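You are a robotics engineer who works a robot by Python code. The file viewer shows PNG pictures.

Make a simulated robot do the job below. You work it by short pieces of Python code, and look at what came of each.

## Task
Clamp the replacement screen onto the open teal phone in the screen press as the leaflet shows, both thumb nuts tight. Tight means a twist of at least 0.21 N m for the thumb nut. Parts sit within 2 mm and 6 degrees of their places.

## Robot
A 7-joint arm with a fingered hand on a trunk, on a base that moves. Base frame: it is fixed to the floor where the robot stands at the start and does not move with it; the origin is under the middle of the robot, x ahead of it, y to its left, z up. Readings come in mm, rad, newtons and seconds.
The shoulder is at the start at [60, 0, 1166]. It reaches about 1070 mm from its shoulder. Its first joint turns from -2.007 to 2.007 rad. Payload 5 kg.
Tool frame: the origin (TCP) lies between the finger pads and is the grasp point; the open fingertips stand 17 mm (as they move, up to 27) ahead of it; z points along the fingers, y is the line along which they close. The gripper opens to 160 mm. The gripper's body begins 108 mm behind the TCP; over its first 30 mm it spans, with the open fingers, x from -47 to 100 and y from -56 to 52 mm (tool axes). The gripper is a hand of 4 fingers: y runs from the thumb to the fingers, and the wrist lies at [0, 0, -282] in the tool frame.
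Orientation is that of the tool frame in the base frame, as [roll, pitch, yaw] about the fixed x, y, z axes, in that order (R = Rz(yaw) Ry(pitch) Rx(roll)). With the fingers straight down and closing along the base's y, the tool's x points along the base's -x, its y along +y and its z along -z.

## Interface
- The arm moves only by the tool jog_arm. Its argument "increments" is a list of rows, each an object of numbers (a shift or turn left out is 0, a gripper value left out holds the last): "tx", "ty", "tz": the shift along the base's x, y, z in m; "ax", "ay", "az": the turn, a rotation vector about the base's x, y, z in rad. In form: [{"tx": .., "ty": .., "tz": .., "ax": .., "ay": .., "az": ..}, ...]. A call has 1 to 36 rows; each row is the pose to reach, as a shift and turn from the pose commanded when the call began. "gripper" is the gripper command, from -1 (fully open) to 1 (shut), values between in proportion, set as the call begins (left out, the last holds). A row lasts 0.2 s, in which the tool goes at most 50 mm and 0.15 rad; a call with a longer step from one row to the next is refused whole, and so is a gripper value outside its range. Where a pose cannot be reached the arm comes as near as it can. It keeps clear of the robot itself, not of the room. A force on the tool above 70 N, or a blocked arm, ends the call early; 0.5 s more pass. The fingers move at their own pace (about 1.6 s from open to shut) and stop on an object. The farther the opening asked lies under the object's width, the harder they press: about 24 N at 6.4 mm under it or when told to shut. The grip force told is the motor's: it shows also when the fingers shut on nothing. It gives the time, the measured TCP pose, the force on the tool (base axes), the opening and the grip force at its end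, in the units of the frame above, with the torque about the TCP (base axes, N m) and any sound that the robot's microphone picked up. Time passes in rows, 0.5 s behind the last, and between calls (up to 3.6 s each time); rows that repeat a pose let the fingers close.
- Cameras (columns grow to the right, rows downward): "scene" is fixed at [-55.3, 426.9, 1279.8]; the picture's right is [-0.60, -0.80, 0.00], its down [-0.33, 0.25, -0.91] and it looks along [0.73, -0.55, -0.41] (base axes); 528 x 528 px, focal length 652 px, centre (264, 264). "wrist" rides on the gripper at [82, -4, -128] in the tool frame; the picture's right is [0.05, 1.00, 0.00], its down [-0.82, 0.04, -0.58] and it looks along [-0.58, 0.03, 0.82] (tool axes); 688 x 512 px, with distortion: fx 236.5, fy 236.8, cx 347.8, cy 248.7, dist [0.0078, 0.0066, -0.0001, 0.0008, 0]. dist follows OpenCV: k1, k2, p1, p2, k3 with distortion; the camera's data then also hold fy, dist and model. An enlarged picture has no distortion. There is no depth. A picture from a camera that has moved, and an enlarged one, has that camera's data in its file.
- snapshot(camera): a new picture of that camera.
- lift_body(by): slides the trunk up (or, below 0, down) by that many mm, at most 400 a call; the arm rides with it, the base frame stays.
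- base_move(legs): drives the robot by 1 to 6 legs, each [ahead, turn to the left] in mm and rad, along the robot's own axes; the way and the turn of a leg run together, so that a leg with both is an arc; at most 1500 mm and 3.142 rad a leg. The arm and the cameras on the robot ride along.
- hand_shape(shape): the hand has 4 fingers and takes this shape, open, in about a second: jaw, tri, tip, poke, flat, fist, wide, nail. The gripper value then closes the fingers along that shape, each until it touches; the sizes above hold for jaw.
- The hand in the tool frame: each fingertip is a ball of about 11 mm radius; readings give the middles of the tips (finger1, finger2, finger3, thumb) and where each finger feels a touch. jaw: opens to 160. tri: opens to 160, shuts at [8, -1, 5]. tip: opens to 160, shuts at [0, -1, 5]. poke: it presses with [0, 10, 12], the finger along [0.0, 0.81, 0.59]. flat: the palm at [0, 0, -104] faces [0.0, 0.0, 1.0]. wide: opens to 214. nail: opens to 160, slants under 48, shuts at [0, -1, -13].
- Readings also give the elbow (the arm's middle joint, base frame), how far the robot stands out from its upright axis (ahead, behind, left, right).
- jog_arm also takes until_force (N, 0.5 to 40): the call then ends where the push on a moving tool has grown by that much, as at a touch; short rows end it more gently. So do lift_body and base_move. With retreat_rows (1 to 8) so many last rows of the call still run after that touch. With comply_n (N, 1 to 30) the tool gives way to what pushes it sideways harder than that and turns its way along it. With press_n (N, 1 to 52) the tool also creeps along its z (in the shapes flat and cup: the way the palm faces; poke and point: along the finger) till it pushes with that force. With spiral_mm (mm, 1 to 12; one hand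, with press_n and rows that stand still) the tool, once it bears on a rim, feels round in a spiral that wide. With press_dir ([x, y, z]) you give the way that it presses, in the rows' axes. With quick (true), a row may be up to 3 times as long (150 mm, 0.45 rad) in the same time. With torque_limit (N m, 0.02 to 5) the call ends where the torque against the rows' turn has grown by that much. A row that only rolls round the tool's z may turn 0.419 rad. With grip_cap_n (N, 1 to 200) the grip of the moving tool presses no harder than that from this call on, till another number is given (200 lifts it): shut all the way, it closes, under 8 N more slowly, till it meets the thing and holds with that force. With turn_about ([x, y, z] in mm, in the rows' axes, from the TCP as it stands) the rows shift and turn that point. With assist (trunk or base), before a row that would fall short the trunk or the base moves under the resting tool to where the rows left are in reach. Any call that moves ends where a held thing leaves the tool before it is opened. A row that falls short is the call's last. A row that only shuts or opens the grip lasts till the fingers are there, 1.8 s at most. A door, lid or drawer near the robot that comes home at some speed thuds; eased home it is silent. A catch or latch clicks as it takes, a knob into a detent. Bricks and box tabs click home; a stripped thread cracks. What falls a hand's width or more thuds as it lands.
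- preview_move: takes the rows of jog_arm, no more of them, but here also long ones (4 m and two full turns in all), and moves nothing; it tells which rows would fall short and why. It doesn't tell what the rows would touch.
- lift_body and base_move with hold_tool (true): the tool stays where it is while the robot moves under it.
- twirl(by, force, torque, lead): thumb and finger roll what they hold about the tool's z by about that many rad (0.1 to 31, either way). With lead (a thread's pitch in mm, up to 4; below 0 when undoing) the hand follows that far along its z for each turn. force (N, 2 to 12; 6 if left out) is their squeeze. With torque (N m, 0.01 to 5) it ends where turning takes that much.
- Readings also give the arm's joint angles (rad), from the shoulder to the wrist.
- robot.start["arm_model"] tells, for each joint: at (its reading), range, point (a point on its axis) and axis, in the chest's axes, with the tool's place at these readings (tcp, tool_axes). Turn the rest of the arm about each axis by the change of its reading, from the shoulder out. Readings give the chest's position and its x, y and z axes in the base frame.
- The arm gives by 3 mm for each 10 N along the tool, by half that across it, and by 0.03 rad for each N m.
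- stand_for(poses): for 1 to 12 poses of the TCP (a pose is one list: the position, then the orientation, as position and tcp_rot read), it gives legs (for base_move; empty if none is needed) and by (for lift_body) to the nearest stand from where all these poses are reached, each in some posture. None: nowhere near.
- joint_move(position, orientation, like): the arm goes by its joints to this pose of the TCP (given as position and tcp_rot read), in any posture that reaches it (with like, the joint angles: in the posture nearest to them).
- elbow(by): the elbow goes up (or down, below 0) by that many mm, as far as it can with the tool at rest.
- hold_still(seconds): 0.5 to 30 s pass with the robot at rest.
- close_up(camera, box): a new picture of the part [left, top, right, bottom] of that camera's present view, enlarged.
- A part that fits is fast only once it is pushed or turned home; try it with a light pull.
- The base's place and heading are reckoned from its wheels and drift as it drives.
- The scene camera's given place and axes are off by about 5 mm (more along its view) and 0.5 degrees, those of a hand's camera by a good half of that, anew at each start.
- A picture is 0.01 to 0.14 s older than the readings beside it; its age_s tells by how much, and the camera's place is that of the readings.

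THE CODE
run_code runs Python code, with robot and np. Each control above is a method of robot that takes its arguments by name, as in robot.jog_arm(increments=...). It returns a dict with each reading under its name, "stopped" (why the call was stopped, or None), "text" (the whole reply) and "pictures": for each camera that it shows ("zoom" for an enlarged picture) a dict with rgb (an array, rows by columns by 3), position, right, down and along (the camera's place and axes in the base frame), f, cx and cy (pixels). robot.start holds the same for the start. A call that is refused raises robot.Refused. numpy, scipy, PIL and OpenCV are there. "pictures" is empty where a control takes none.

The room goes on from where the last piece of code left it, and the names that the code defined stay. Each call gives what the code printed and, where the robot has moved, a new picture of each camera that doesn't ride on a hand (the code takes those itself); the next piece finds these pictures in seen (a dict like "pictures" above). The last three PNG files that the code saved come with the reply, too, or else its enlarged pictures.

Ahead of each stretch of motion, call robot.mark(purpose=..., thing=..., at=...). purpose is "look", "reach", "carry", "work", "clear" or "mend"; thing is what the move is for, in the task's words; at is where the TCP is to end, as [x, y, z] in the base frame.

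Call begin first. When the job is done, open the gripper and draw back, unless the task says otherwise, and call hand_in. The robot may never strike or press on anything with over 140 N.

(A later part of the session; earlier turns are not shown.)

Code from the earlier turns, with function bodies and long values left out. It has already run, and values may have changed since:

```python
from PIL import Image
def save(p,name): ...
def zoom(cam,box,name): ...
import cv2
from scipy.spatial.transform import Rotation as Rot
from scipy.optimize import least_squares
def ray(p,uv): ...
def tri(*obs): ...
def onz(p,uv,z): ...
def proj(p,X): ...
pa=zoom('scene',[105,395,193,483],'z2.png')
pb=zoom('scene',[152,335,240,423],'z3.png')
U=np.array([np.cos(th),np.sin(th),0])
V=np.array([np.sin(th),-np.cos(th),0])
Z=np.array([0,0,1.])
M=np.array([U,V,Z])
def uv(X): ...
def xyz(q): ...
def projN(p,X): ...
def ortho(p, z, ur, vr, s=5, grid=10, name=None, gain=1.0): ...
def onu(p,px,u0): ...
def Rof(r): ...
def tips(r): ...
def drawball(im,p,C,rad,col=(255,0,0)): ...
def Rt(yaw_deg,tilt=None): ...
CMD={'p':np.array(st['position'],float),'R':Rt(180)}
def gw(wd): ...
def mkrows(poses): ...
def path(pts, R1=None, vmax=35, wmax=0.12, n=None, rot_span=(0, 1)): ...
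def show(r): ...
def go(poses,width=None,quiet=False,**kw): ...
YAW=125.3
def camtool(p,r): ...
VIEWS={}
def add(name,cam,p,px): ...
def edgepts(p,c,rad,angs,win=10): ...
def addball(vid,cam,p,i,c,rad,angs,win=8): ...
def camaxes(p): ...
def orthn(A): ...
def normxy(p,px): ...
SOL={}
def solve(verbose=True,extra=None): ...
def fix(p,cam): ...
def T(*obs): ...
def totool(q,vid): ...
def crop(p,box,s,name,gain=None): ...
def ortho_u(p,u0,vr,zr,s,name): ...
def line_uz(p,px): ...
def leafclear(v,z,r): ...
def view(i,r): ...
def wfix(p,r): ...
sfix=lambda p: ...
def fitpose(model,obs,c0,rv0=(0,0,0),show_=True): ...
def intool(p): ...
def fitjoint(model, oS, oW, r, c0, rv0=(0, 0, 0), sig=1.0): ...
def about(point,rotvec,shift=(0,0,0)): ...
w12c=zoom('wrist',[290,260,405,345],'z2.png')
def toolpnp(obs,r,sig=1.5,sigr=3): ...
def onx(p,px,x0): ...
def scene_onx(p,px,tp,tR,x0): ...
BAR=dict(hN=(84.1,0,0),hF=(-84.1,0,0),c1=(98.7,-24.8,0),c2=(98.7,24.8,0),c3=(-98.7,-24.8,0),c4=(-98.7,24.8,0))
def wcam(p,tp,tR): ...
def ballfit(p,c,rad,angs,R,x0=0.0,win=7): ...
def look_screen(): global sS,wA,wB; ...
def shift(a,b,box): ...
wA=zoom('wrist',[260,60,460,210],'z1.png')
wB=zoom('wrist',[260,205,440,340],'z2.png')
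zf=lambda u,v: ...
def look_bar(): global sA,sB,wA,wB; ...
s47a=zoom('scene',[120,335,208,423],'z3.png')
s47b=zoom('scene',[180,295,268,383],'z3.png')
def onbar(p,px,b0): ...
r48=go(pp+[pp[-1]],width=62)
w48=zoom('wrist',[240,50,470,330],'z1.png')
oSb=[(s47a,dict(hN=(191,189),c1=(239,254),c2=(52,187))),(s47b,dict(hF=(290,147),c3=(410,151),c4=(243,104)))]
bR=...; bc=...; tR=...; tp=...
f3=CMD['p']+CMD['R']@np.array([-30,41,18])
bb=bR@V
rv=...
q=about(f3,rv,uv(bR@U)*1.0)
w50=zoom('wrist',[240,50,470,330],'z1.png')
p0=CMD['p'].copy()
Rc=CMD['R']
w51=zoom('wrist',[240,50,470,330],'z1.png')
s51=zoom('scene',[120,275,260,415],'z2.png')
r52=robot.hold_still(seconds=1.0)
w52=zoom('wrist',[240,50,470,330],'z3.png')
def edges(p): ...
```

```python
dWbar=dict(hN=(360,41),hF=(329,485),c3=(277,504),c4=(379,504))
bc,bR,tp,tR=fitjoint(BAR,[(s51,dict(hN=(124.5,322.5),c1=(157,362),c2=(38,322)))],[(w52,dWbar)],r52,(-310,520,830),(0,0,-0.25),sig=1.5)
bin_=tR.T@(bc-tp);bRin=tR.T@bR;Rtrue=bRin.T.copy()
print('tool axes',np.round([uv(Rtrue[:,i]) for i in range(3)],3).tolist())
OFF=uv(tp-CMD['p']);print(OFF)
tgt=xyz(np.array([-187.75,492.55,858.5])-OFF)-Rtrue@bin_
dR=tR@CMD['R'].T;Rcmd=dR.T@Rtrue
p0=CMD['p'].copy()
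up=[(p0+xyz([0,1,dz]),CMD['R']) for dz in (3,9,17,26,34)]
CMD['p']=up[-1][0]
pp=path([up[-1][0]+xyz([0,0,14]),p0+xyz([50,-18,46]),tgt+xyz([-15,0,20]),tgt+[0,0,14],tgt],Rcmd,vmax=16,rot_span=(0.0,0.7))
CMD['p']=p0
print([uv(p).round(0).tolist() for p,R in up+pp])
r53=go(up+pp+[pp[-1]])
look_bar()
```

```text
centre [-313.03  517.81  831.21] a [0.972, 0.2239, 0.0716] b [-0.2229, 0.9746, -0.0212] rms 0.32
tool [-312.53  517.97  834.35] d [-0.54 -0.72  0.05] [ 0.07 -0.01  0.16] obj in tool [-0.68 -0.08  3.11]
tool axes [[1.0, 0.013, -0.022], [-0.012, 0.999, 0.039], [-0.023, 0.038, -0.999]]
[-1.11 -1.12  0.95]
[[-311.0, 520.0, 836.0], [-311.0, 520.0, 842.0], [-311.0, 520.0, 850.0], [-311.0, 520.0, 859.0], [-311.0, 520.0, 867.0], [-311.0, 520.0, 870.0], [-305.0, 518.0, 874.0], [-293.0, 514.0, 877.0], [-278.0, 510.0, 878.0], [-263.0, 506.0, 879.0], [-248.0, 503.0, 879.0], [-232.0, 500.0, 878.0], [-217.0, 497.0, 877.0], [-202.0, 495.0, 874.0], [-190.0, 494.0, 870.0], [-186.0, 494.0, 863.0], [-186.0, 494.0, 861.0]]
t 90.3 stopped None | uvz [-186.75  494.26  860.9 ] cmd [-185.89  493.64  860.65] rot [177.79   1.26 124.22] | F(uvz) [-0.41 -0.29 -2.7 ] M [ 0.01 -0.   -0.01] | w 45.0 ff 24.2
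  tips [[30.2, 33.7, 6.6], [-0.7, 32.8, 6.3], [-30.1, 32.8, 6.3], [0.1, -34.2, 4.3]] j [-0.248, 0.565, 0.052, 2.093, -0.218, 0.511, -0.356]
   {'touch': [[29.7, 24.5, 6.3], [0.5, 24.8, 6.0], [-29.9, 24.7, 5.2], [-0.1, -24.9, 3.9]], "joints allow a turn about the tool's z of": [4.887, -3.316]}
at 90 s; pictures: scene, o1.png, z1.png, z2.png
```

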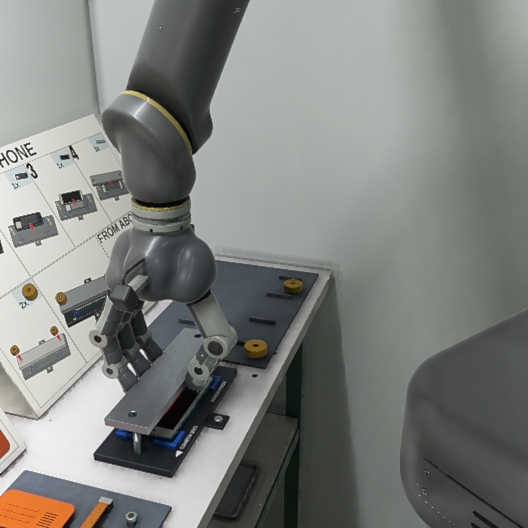

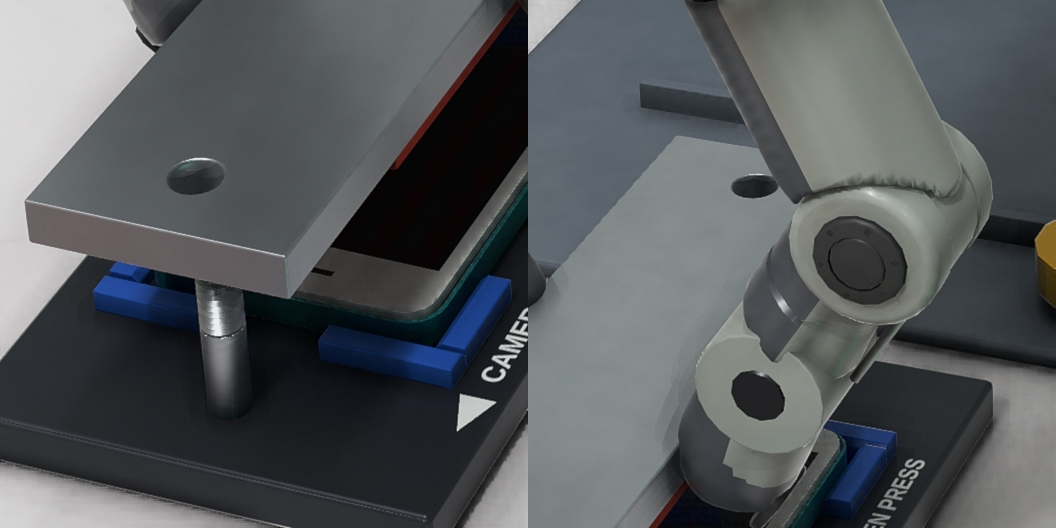

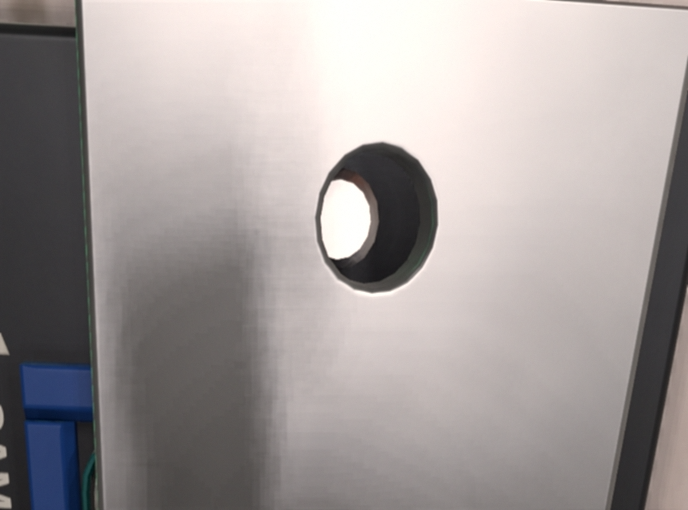

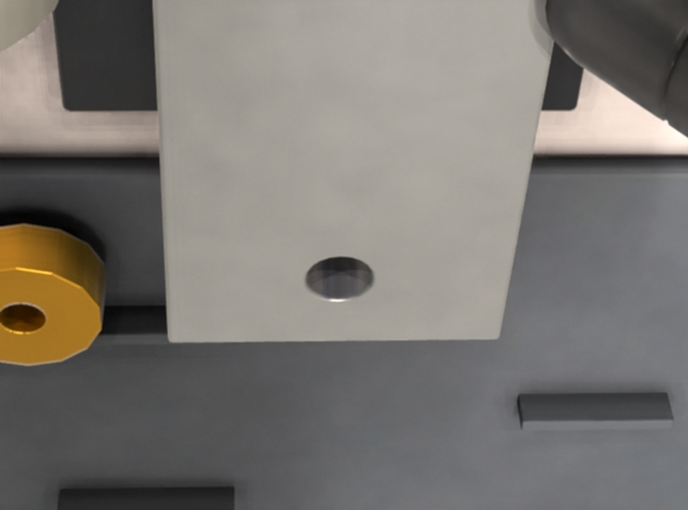

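```python
wL=zoom('wrist',[230,20,480,300],'z3.png')
def barfit(r,dA,dB,dWA,dWB):
    bc,bR,tp,tR=fitjoint(BAR,[(sA,dA),(sB,dB)],[(wA,dWA),(wB,dWB)],r,(-188,492,858),sig=1.5)
    for k,s in (('hN','studA_top'),('hF','studB_top')):
        X=uv(bc+bR@(np.array(BAR[k],float)@M));print(k,X,'minus stud',X-SOL['P'][s])
    return bc,bR,tp,tR
dWA=dict(hN=(376.5,218));dWB=dict(hF=(340,279),c3=(167,343),c4=(500,339))
bc,bR,tp,tR=barfit(r53,dict(hN=(196,176),c1=(286,256),c2=(25,201)),dict(hF=(226.5,185.5),c4=(148,136)),dWA,dWB)
print('stud A seen',uv(onz(wcam(wA,tp,tR),(344,219),845.17)),'bracket',uv(onz(wcam(wA,tp,tR),(21,364),SOL['P']['brA_n_out'][2])),SOL['P']['brA_n_out'])
print('press corners',uv(onz(wcam(wB,tp,tR),(63,110),809.2)),uv(onz(wcam(wB,tp,tR),(578,110),809.2)))
print('press corners earlier',uv(onz(fix(w12c,12),(64,257),809.2)),uv(onz(fix(w12c,12),(616,282),809.2)))
```

```text
centre [-187.55  494.13  857.84] a [1.0, 0.0081, 0.0042] b [-0.0081, 0.9999, -0.0119] rms 0.58
tool [-186.75  494.15  860.69] d [-0.   -0.11 -0.21] [ 0.16  0.31 -0.72] obj in tool [-0.73 -0.12  2.86]
hN [-103.45  494.81  858.2 ] minus stud [ 0.26  2.34 13.03]
hF [-271.64  493.44  857.49] minus stud [ 0.15  0.81 12.44]
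stud A seen [-103.65  492.92  845.17] bracket [-119.25  456.93  814.78] [-119.32  457.1   814.78]
press corners [-287.01  446.79  809.2 ] [-286.86  538.42  809.2 ]
press corners earlier [-286.73  447.3   809.2 ] [-286.25  538.18  809.2 ]
at 90 s; pictures: z3.png
```

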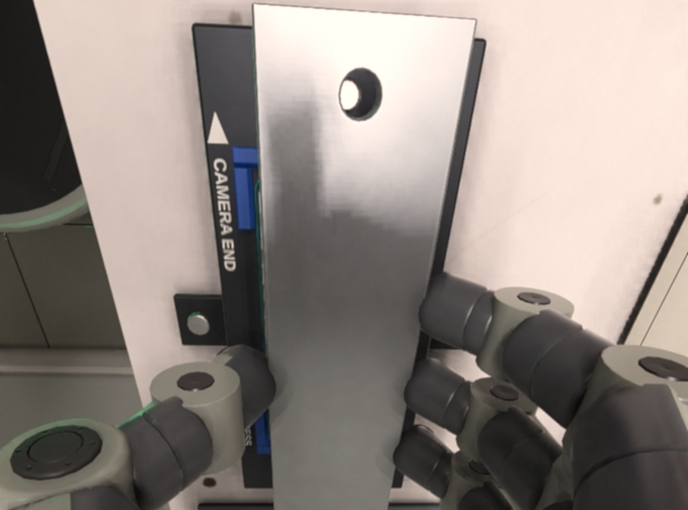

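```python
pc=CMD['p']+(bc-tp)
A=uv(bR@U);rv=Rot.from_matrix(Rot.from_euler('z',0.05,degrees=True).as_matrix()@bR.T).as_rotvec();print(np.degrees(uv(rv)))
r54=go([about(pc,rv*f,(-0.2*f,-1.5*f,dz)) for f,dz in ((0.7,-0.5),(1,-1.5),(1,-3),(1,-5.5),(1,-9),(1,-14),(1,-19),(1,-23),(1,-25))],until_force=4)
wL=zoom('wrist',[230,20,480,300],'z3.png');look_bar()
```

```text
[-0.68 -0.24  0.52]
t 92.7 stopped stopped in row 9: the force on the tool changed by as much as was asked; the commanded pose now lies on the row's line, as far along as the tool got | uvz [-188.53  493.49  838.4 ] cmd [-188.53  493.49  838.4 ] rot [176.87   1.43 125.02] | F(uvz) [ 0.12 -0.16 -1.8 ] M [ 0.02  0.05 -0.01] | w 44.7 ff 24.0
  tips [[30.2, 33.7, 6.6], [-0.7, 32.8, 6.3], [-30.1, 32.8, 6.3], [0.1, -34.2, 4.3]] j [-0.243, 0.607, 0.052, 2.105, -0.208, 0.429, -0.344]
   {'touch': [[29.7, 23.7, 6.0], [-0.7, 25.3, 5.1], [-30.2, 25.0, 6.2], [0.1, -24.5, 4.5]], "joints allow a turn about the tool's z of": [4.712, -3.316], 'stopped in row 9': "the force on the tool changed by as much as was asked; the commanded pose now lies on the row's line, as far along as the tool got"}
at 93 s; pictures: scene, o1.png, z1.png, z2.png
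```

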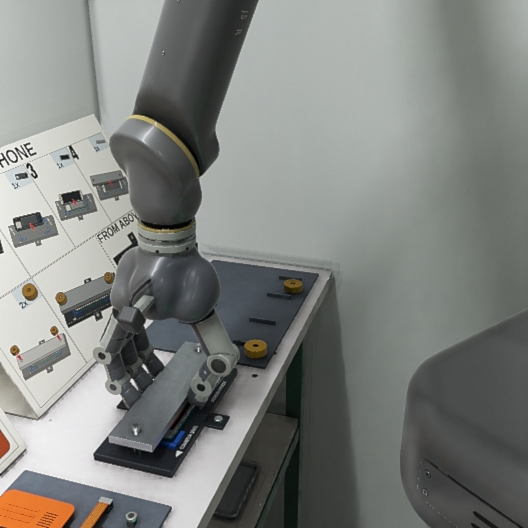

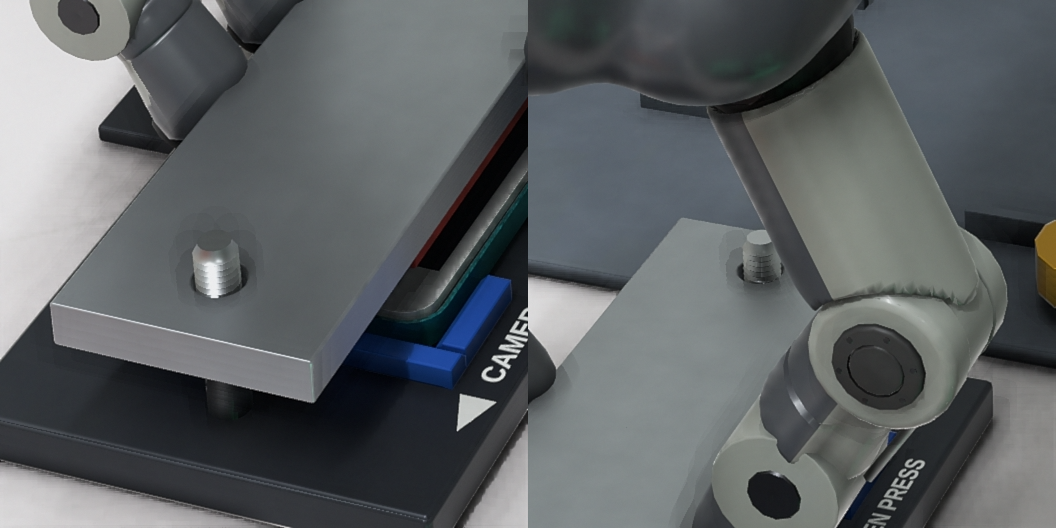

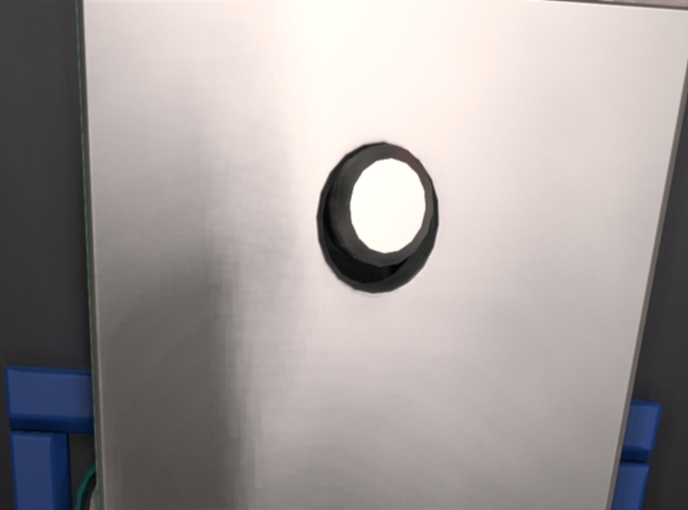

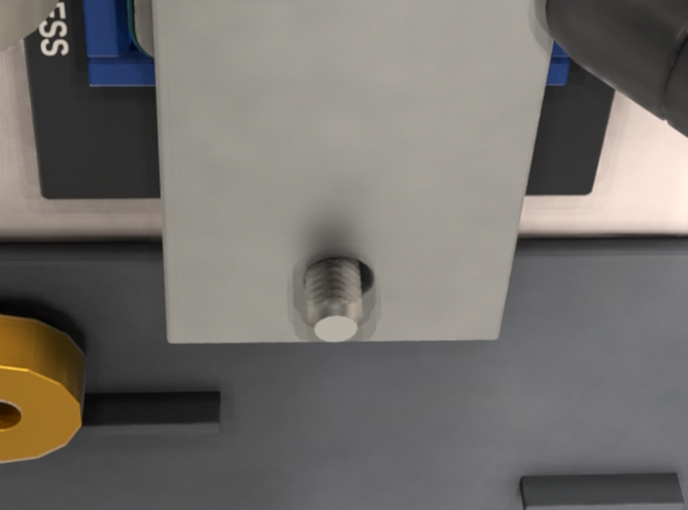

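```python
pc=CMD['p']+[0,0,-3]
r55=go([about(pc,Z*np.radians(-0.35),(0,-0.1,dz)) for dz in (-1,-2.5,-4,-5.2,-6.2,-6.2)],until_force=6)
wL=zoom('wrist',[230,20,480,300],'z3.png');look_bar();sM=zoom('scene',[150,370,238,458],'z2.png')
```

```text
t 94.1 stopped stopped in row 4: the force on the tool changed by as much as was asked; the commanded pose now lies on the row's line, as far along as the tool got | uvz [-188.52  493.13  838.2 ] cmd [-188.52  493.13  838.2 ] rot [176.81   1.6  124.39] | F(uvz) [ 0.44 -0.79 -1.7 ] M [-0.03 -0.07  0.02] | w 45.3 ff 23.7
  tips [[30.5, 32.0, 5.6], [-0.7, 32.8, 6.3], [-29.6, 33.8, 6.2], [0.1, -34.2, 4.3]] j [-0.25, 0.606, 0.045, 2.107, -0.206, 0.429, -0.333]
   {'touch': [[29.9, 24.8, 6.0], [0.1, 24.2, 5.4], [-29.5, 25.7, 5.7], [0.5, -24.9, 3.5]], "joints allow a turn about the tool's z of": [4.712, -3.316], 'stopped in row 4': "the force on the tool changed by as much as was asked; the commanded pose now lies on the row's line, as far along as the tool got"}
at 94 s; pictures: scene, o1.png, z1.png, z2.png
```

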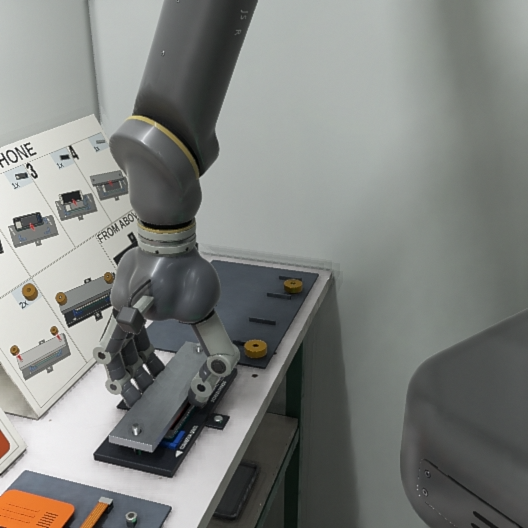

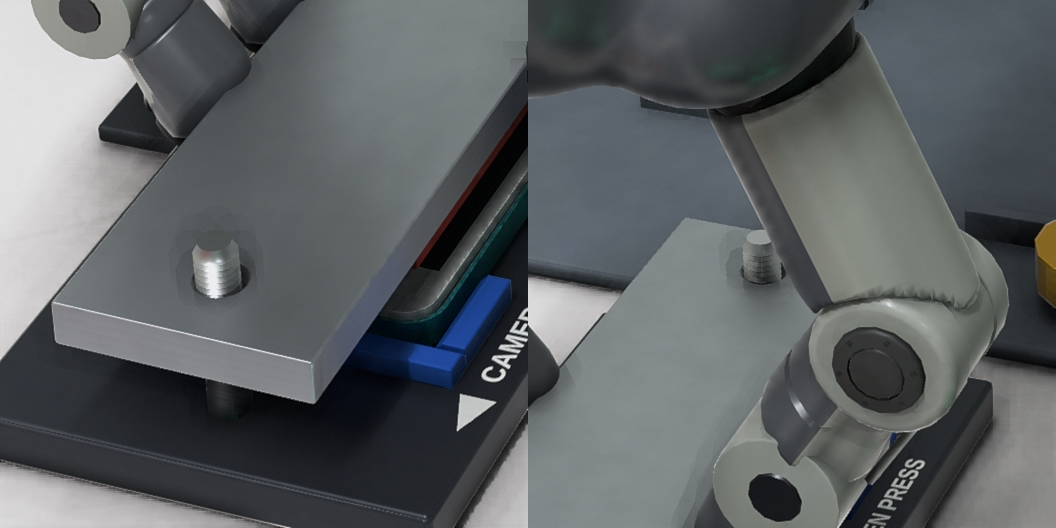

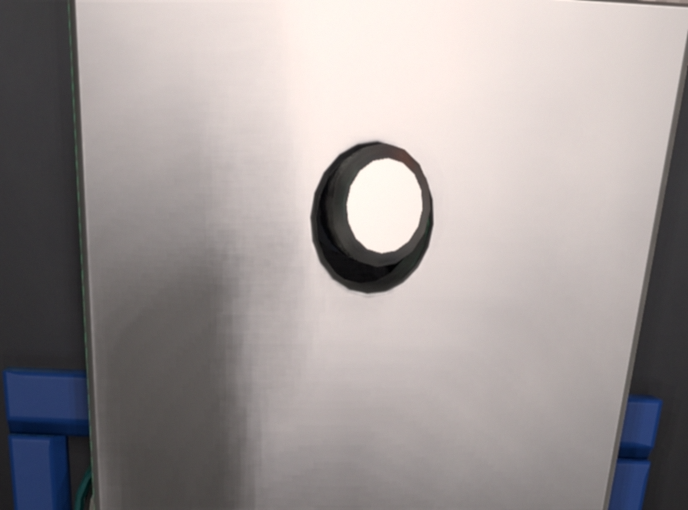

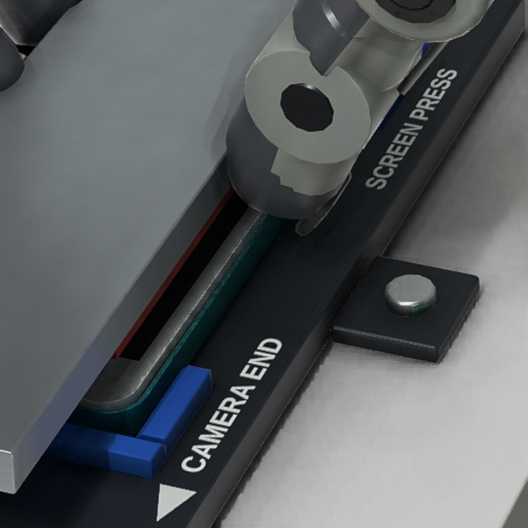

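```python
print(r55['text'])
wA=zoom('wrist',[290,30,425,130],'z1.png');wB=zoom('wrist',[290,270,405,355],'z2.png')
sA2=zoom('scene',[120,415,160,455],'z3.png');sB2=zoom('scene',[180,332,220,372],'z4.png')
Image.fromarray(np.hstack([sA2['rgb'],sB2['rgb']])).save('o1.png');save(wB,'z2.png')
Image.fromarray(np.hstack([cv2.resize(pa['rgb'][150:380,130:260],None,fx=3,fy=3,interpolation=cv2.INTER_CUBIC),cv2.resize(pb['rgb'][30:260,220:350],None,fx=3,fy=3,interpolation=cv2.INTER_CUBIC)])).save('o2.png')
print('step z', [uv(o+d*((SOL['P']['studA_top'][0]+3.6)-o@U)/(d@U)) for o,d in [ray(sfix(pa),(192,278))]])
```

```text
time_s: 94.1
position: [511.4, 131.1, 838.2]
tcp_rot: [3.086, 0.028, 2.171]
force: [-0.9, -0.1, -1.7]
moment: [-0.04, -0.07, 0.02]
gripper_width: 45.3
finger_force: 23.7
shape: jaw
fingertips: [[30.5, 32.0, 5.6], [-0.7, 32.8, 6.3], [-29.6, 33.8, 6.2], [0.1, -34.2, 4.3]]
touch: [[29.9, 24.8, 6.0], [0.1, 24.2, 5.4], [-29.5, 25.7, 5.7], [0.5, -24.9, 3.5]]
joint angles: [-0.25, 0.606, 0.045, 2.107, -0.206, 0.429, -0.333]
elbow: [305.2, 64.3, 1464.3]
joints allow a turn about the tool's z of: [4.712, -3.316]
trunk travel left (down, up): [-775.0, 215.0]
robot x, y, heading: [4.4, 6.1, 0.001]
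stands out: [598.0, 302.0, 345.0, 345.0]
chest position: [0.9, 1.0, 1165.8]
chest axes: [[1.0, 0.0, -0.0001], [0.0, 1.0, -0.0002], [0.0001, 0.0002, 1.0]]
stopped in row 4: the force on the tool changed by as much as was asked; the commanded pose now lies on the row's line, as far along as the tool got
step z [array([-100.11,  490.84,  827.22])]
at 94 s; pictures: o1.png, z2.png, o2.png
```

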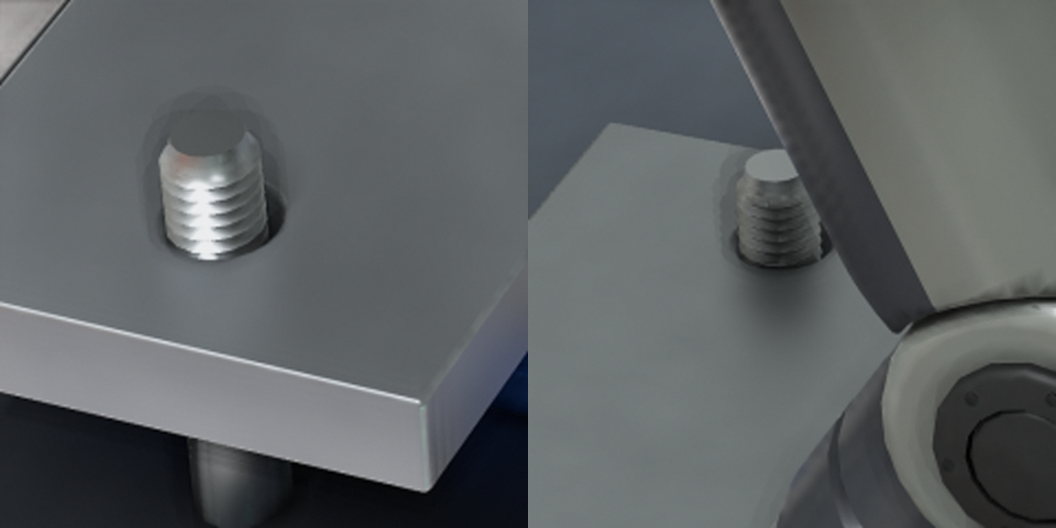

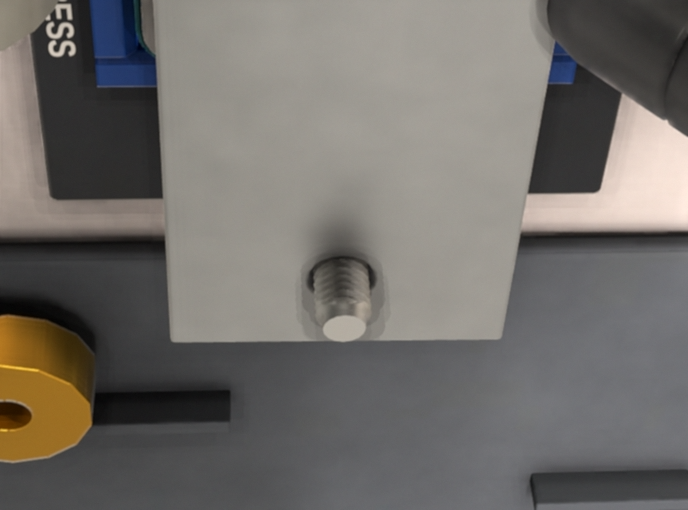

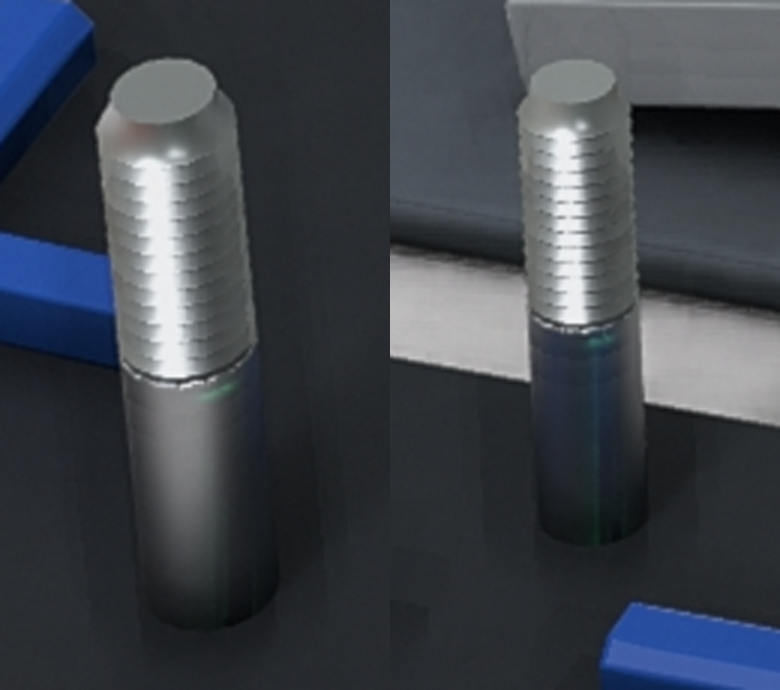

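```python
dWA=dict(hN=(372,217));dWB=dict(hF=(342,279),c3=(170,343),c4=(502,339))
bc,bR,tp,tR=barfit(r55,dict(hN=(220.5,279),c1=(313,362),c2=(52,302)),dict(c4=(160,218)),dWA,dWB)
print('studs seen',uv(onz(wcam(wA,tp,tR),(385,205),845.17)),uv(onz(wcam(wB,tp,tR),(344,328),845.05)))
c=uv(bc)
i1=ortho(wcam(wA,tp,tR),c[2],(-113,-94),(483,502),25,2,gain=1.8);i2=ortho(wcam(wA,tp,tR),842.7,(-113,-94),(483,502),25,2,gain=1.8)
Image.fromarray(np.hstack([i1,i2])).save('o1.png')
```

```text
centre [-189.01  492.54  835.85] a [1.0, 0.0017, -0.0006] b [-0.0017, 1.0, 0.0084] rms 0.55
tool [-188.25  492.59  838.52] d [ 0.27 -0.54  0.32] [ 0.06  0.33 -1.79] obj in tool [-0.69 -0.18  2.68]
hN [-104.91  492.69  835.81] minus stud [-1.2   0.22 -9.36]
hF [-273.11  492.4   835.9 ] minus stud [-1.31 -0.23 -9.15]
studs seen [-104.07  492.65  845.17] [-271.67  492.25  845.05]
at 94 s; pictures: o1.png
```

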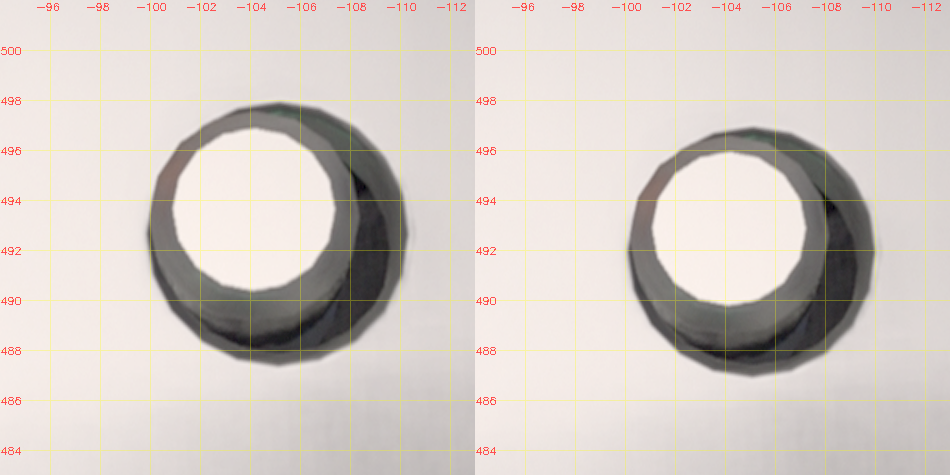

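```python
p0=CMD['p'].copy();Rc=CMD['R']
r56=go([(p0+xyz([du,0,dz]),Rc) for du,dz in ((1.0,0.5),(1.3,0.5),(1.3,-0.8),(1.3,-2.5),(1.3,-4),(1.3,-5.3),(1.3,-6.3),(1.3,-6.3))],until_force=6)
look_bar();sM=zoom('scene',[150,370,238,458],'z2.png')
```

```text
t 95.8 stopped None | uvz [-185.06  492.39  833.4 ] cmd [-187.22  493.13  831.9 ] rot [176.81   1.6  124.39] | F(uvz) [-2.04  1.5   0.7 ] M [ 0.06 -0.07  0.01] | w 45.3 ff 23.8
  tips [[30.5, 32.0, 5.6], [-0.7, 32.8, 6.3], [-29.6, 33.8, 6.2], [0.1, -34.2, 4.3]] j [-0.257, 0.621, 0.042, 2.107, -0.204, 0.41, -0.321]
   {'touch': [[29.8, 25.4, 5.5], [0.0, 25.4, 6.4], [-30.0, 24.4, 5.2], [-0.2, -25.1, 3.0]], "joints allow a turn about the tool's z of": [4.712, -3.316]}
at 96 s; pictures: scene, o1.png, z1.png, z2.png
```

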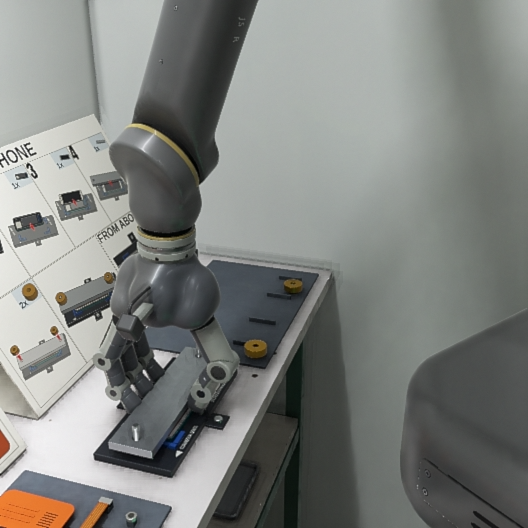

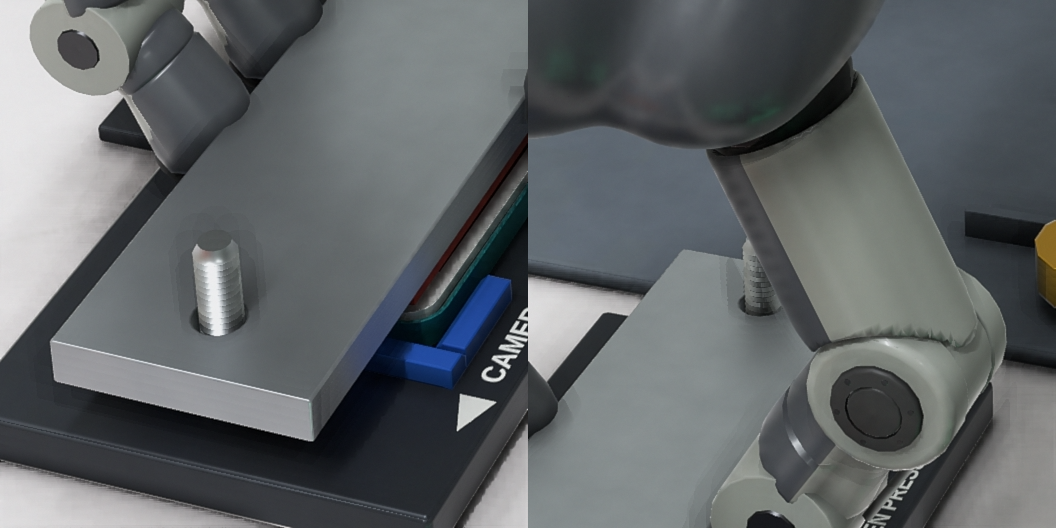

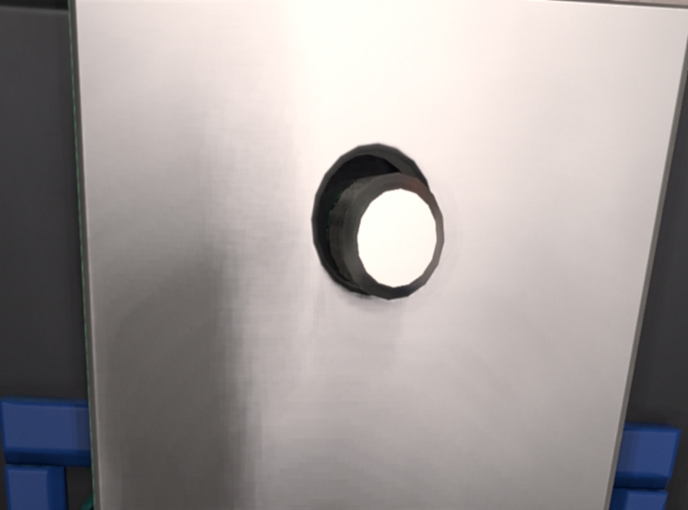

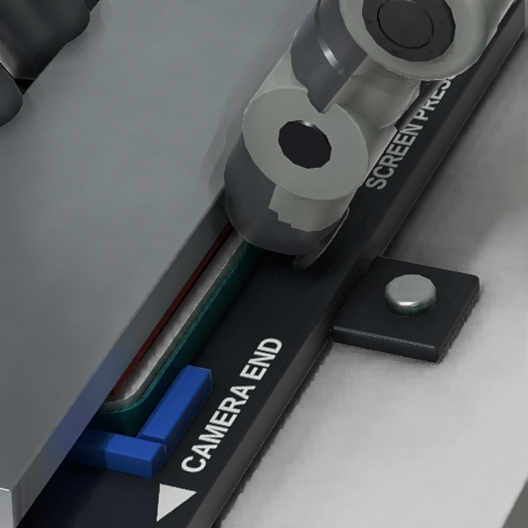

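```python
bc,bR,tp,tR=barfit(r56,dict(hN=(217.5,319),c1=(311,399),c2=(51,340)),dict(c4=(155,249)),dict(hN=(372,219)),dWB)
p0=CMD['p'].copy();Rc=CMD['R']
r57=go([(p0+xyz([-0.9,-0.3,-0.4]),Rc),(p0+xyz([-0.9,-0.3,-0.7]),Rc)])
robot.mark(purpose='clear',thing='pressure bar',at=[float(x) for x in CMD['p']])
r58=go([(CMD['p'],Rc)]*3,width=68)
look_bar();sM=zoom('scene',[150,370,238,458],'z2.png')
```

```text
centre [-186.    492.12  830.03] a [1.0, -0.0007, 0.0007] b [0.0006, 1.0, 0.007] rms 0.66
tool [-185.1   492.15  832.68] d [-0.04 -0.24 -0.72] [0.28 0.35 0.25] obj in tool [-0.83 -0.17  2.67]
hN [-101.9   492.06  830.08] minus stud [  1.81  -0.41 -15.09]
hF [-270.1   492.17  829.97] minus stud [  1.7   -0.46 -15.08]
t 96.4 stopped None | uvz [-185.56  492.41  833.4 ] cmd [-188.12  492.83  831.2 ] rot [176.99   1.66 124.33] | F(uvz) [0.36 0.01 0.7 ] M [ 0.07 -0.06 -0.04] | w 45.3 ff 23.7
  tips [[30.5, 32.0, 5.6], [-0.7, 32.8, 6.3], [-29.6, 33.8, 6.2], [0.1, -34.2, 4.3]] j [-0.255, 0.623, 0.042, 2.105, -0.206, 0.415, -0.325]
   {'touch': [[29.9, 25.0, 6.1], [0.4, 25.6, 6.1], [-30.8, 25.0, 5.4], [-1.1, -25.5, 4.0]], "joints allow a turn about the tool's z of": [4.712, -3.316]}
t 98.0 stopped None | uvz [-186.84  492.48  831.9 ] cmd [-188.12  492.83  831.2 ] rot [176.93   1.43 124.39] | F(uvz) [-0.59  0.32 -0.5 ] M [-0.03  0.   -0.02] | w 67.7 ff 0.1
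  tips [[30.4, 43.5, 5.9], [0.2, 44.2, 5.9], [-29.7, 43.5, 5.1], [-0.6, -45.7, 4.1]] j [-0.251, 0.625, 0.045, 2.105, -0.202, 0.408, -0.325]
   {'mean force': [-0.13, 0.01, 0.79], "joints allow a turn about the tool's z of": [4.712, -3.316]}
at 98 s; pictures: scene, o1.png, z1.png, z2.png
```

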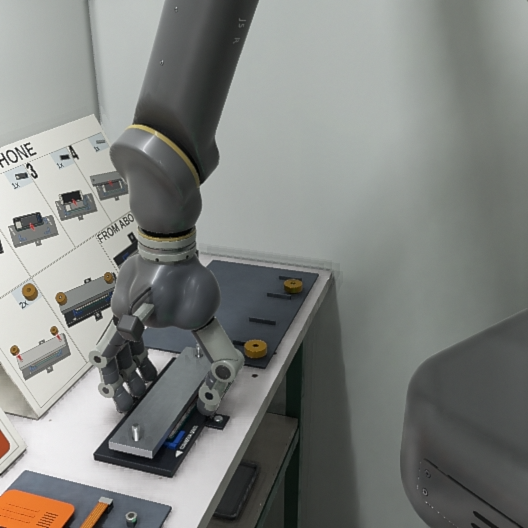

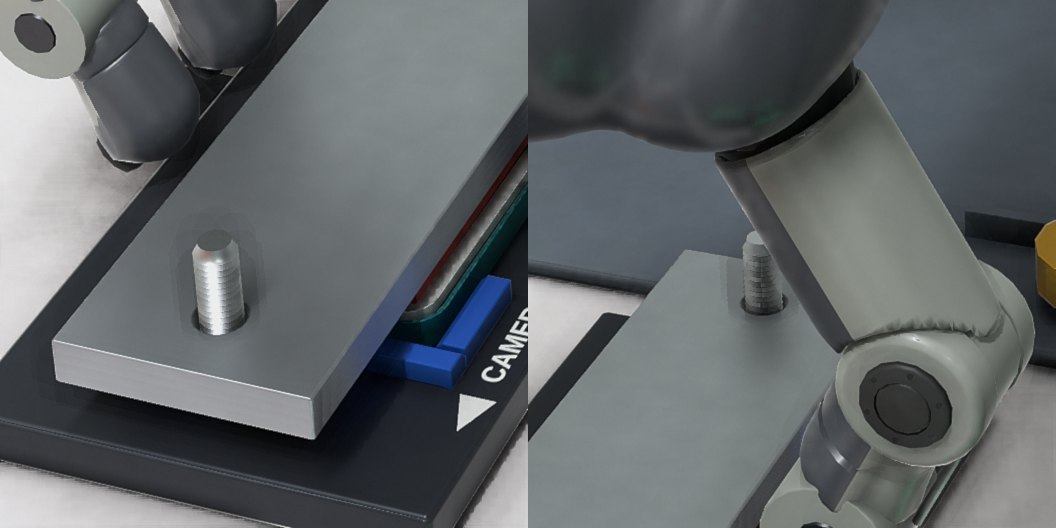

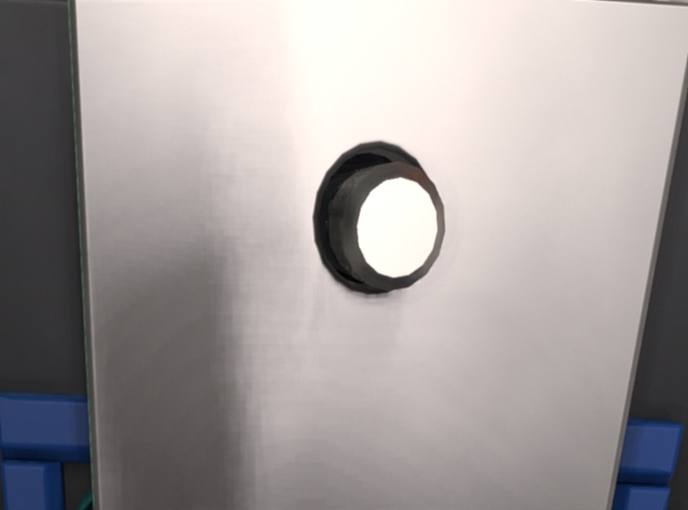

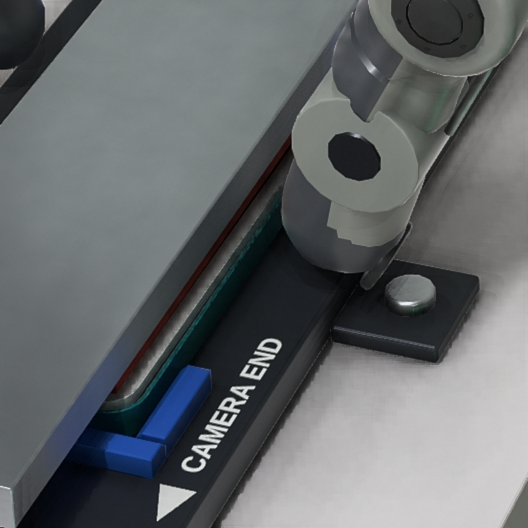

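```python
robot.mark(purpose='reach',thing='thumb nut',at=[float(x) for x in xyz([-331.8,437.9,821.5])])
R0=Rt(YAW)
pp=path([CMD['p']+[0,0,50],CMD['p']+[0,0,62],xyz([-270,465,892]),xyz([-331.8,438,885]),xyz([-331.8,438,868])],R0,vmax=28,rot_span=(0.2,1))
print([uv(p).round(0).tolist() for p,R in pp])
r59=go(pp)
r60=robot.hand_shape(shape='tip');show(r60)
w60=view(60,r60);VIEWS.pop(60);save(w60,'z1.png')
s60=zoom('scene',[95,325,285,485],'z2.png')
w60a=zoom('wrist',[290,150,425,250],'z3.png')
```

```text
[[-188.0, 493.0, 836.0], [-189.0, 493.0, 852.0], [-198.0, 489.0, 874.0], [-221.0, 481.0, 884.0], [-245.0, 472.0, 887.0], [-270.0, 463.0, 887.0], [-294.0, 453.0, 884.0], [-317.0, 444.0, 880.0], [-330.0, 439.0, 873.0], [-332.0, 438.0, 868.0]]
t 100.5 stopped None | uvz [-333.63  437.8   869.5 ] cmd [-331.8  438.   868. ] rot [179.97  -0.23 125.31] | F(uvz) [-0.18  0.61 -0.5 ] M [-0.02 -0.03  0.  ] | w 67.8 ff 0.1
  tips [[30.4, 43.5, 5.9], [0.2, 44.2, 5.9], [-29.7, 43.5, 5.1], [-0.6, -45.7, 4.1]] j [0.105, 0.599, 0.08, 1.99, -0.246, 0.648, -0.752]
   {"joints allow a turn about the tool's z of": [5.411, -2.793]}
t 101.4 stopped None | uvz [-333.35  437.76  869.4 ] cmd [-331.8  438.   868. ] rot [179.97  -0.11 125.31] | F(uvz) [ 0.2  -0.11 -0.2 ] M [0. 0. 0.] | w 159.2 ff 0.0
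  tips [[29.7, 117.1, -8.2], [-0.1, 89.7, 6.8], [-30.0, 116.5, -8.1], [0.3, -88.7, 5.9]] j [0.105, 0.597, 0.08, 1.991, -0.246, 0.644, -0.75]
at 101 s; pictures: scene, z1.png, z2.png, z3.png
```

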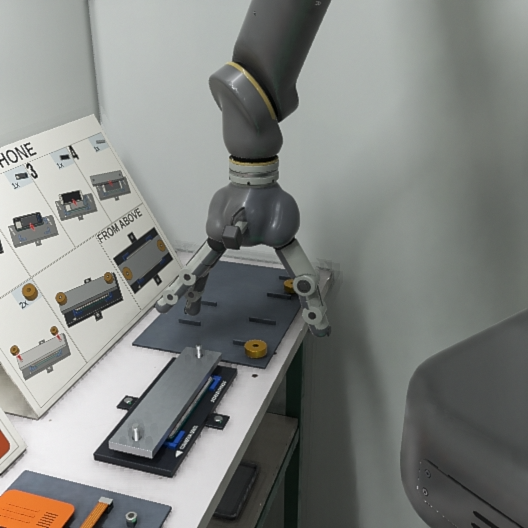

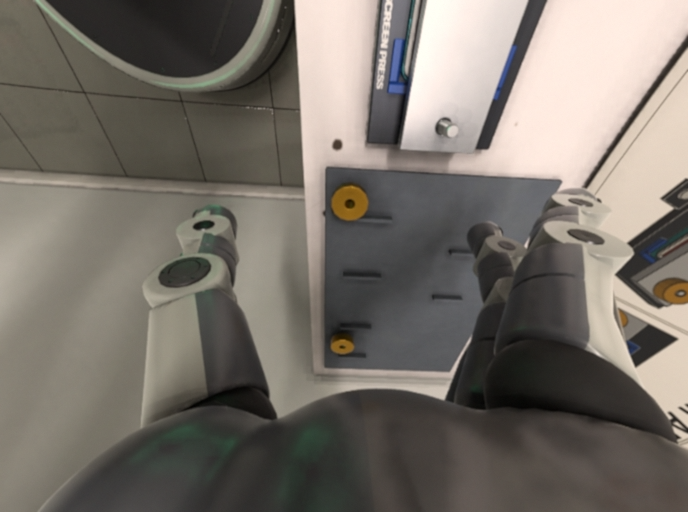

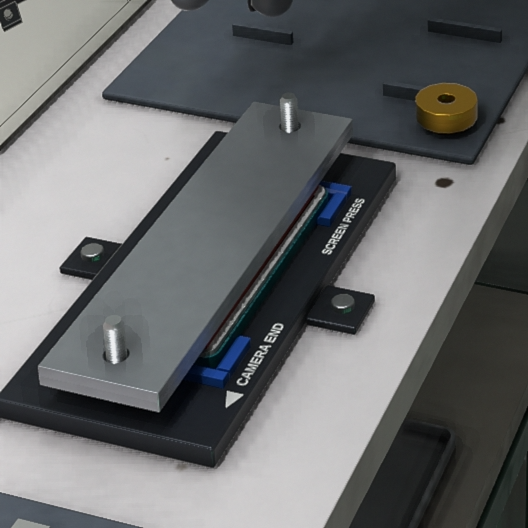

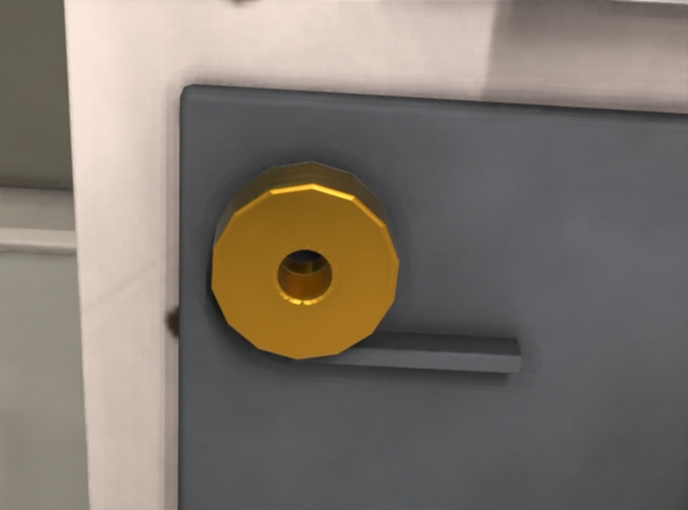

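```python
w60b=zoom('wrist',[320,70,490,197],'z1.png');s60b=zoom('scene',[215,305,303,393],'z2.png')
```

```text
at 101 s; pictures: z1.png, z2.png
```

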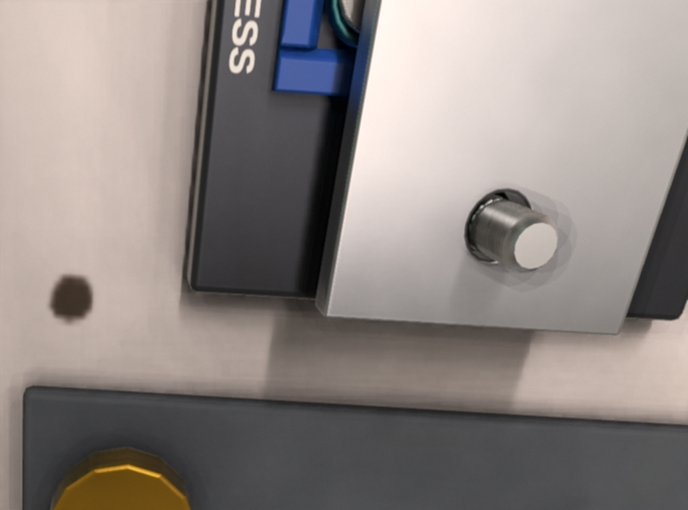

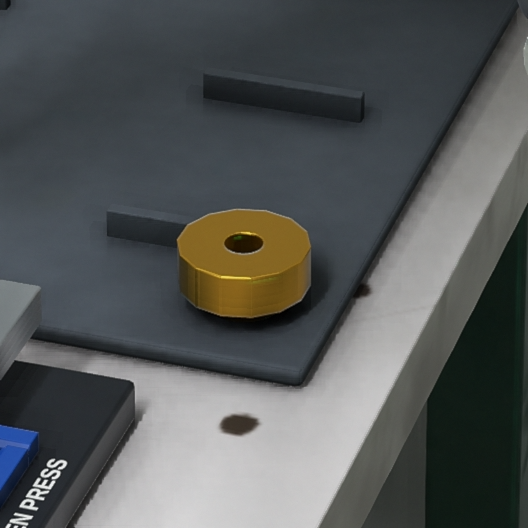

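```python
SOL['P']['nutN2']=uv(onz(sfix(s60b),(244,242),819.3));print(SOL['P']['nutN2'])
tp,tR=toolpnp([(w60b,dict(spot=(72,297),studB_top=(536,245))),(w60a,dict(nutN2=(305,276)))],r60)
NUT=uv(onz(wcam(w60a,tp,tR),(305,276),819.3));print(NUT)
OFF=uv(tp-CMD['p']);print('OFF',OFF)
tgt=xyz(np.array([NUT[0],NUT[1]+1.0,823.0])-OFF)
pp=path([tgt+[0,0,30],tgt+[0,0,15],tgt],n=10)
r61=go(pp+[pp[-1]]*2,width=46)
w61=zoom('wrist',[270,170,440,297],'z1.png');s61=zoom('scene',[210,295,298,383],'z2.png')
```

```text
[-331.93  437.    819.3 ]
tool [-331.81  438.56  868.14] d [ 1.54  0.8  -1.26] [-0.73  1.31 -1.92] rms 0.55
[-331.91  437.01  819.3 ]
OFF [-0.01  0.56  0.14]
t 104.2 stopped None | uvz [-330.07  437.63  823.7 ] cmd [-331.9   437.45  822.86] rot [179.97  -0.23 125.31] | F(uvz) [-0.15  0.38 -0.3 ] M [-0.01 -0.02 -0.01] | w 45.7 ff 0.0
  tips [[29.3, 122.7, -11.3], [-0.3, 32.8, 5.9], [-30.5, 122.2, -11.8], [0.4, -36.2, 4.7]] j [0.098, 0.689, 0.07, 1.986, -0.232, 0.545, -0.712]
   {'mean force': [-0.25, 0.04, -0.31], "joints allow a turn about the tool's z of": [5.061, -2.793]}
at 104 s; pictures: scene, z1.png, z2.png
```

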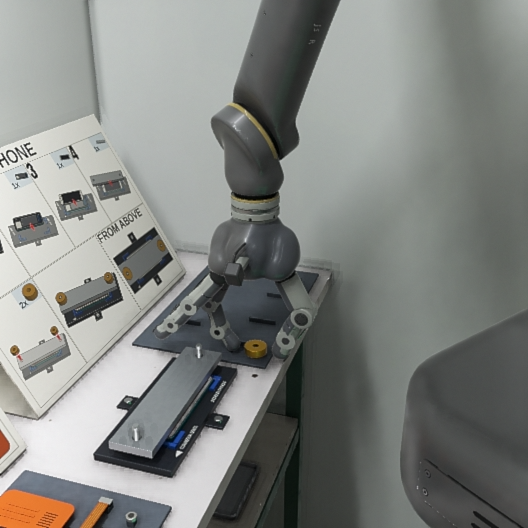

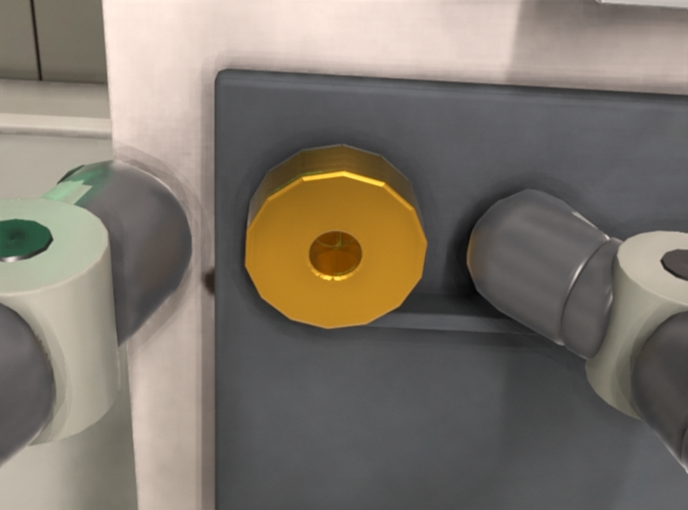

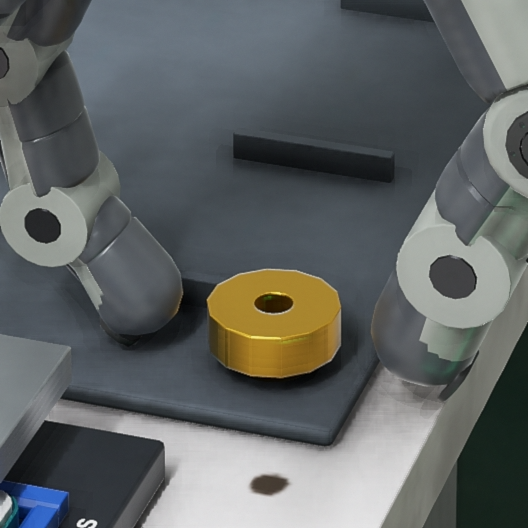

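```python
def toolfit(r,obs,balls,sig=1.5):
    def tool(x): return np.array(r['position'])+x[:3],Rot.from_rotvec(x[3:]/1000).as_matrix()@Rof(r)
    B=[(i,[ray(sfix(p),q) for q in edgepts(p,c,rad,angs,6)]) for p,i,c,rad,angs in balls]
    def res(x):
        tp,tR=tool(x);out=[]
        for p,d in obs:
            X=np.array([xyz(SOL['P'][k]) for k in d]);mx,my=projN(intool(p),(X-tp)@tR);q=np.array(list(d.values()),float);out+=list(mx-q[:,0])+list(my-q[:,1])
        for i,rs in B:
            C=tp+tR@np.array(r['fingertips'][i]);out+=[(np.linalg.norm(np.cross(C-o,d))-(12.95 if i==3 else 10.72))/0.9 for o,d in rs]
        return np.r_[out,x[:3]/sig,x[3:]/2]
    s=least_squares(res,np.zeros(6),loss='soft_l1',f_scale=2);tp,tR=tool(s.x)
    print('tool',uv(tp),'d',uv(s.x[:3]),uv(s.x[3:]),'rms',np.sqrt(np.mean(res(s.x)**2)).round(2));return tp,tR
tp,tR=toolfit(r61,[(w61,dict(nutN2=(335.5,255)))],[(s61,1,(135,288),47,range(-80,30,15)),(s61,3,(429,328),57,range(-190,-90,15))])
print('nut top in tool',tR.T@(xyz(SOL['P']['nutN2'])-tp))
```

```text
tool [-330.98  436.78  824.29] d [-0.9  -0.85  0.59] [0.69 0.01 0.46] rms 0.6
nut top in tool [-0.97  0.22  4.98]
at 104 s; pictures: none, as the robot has not moved
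```

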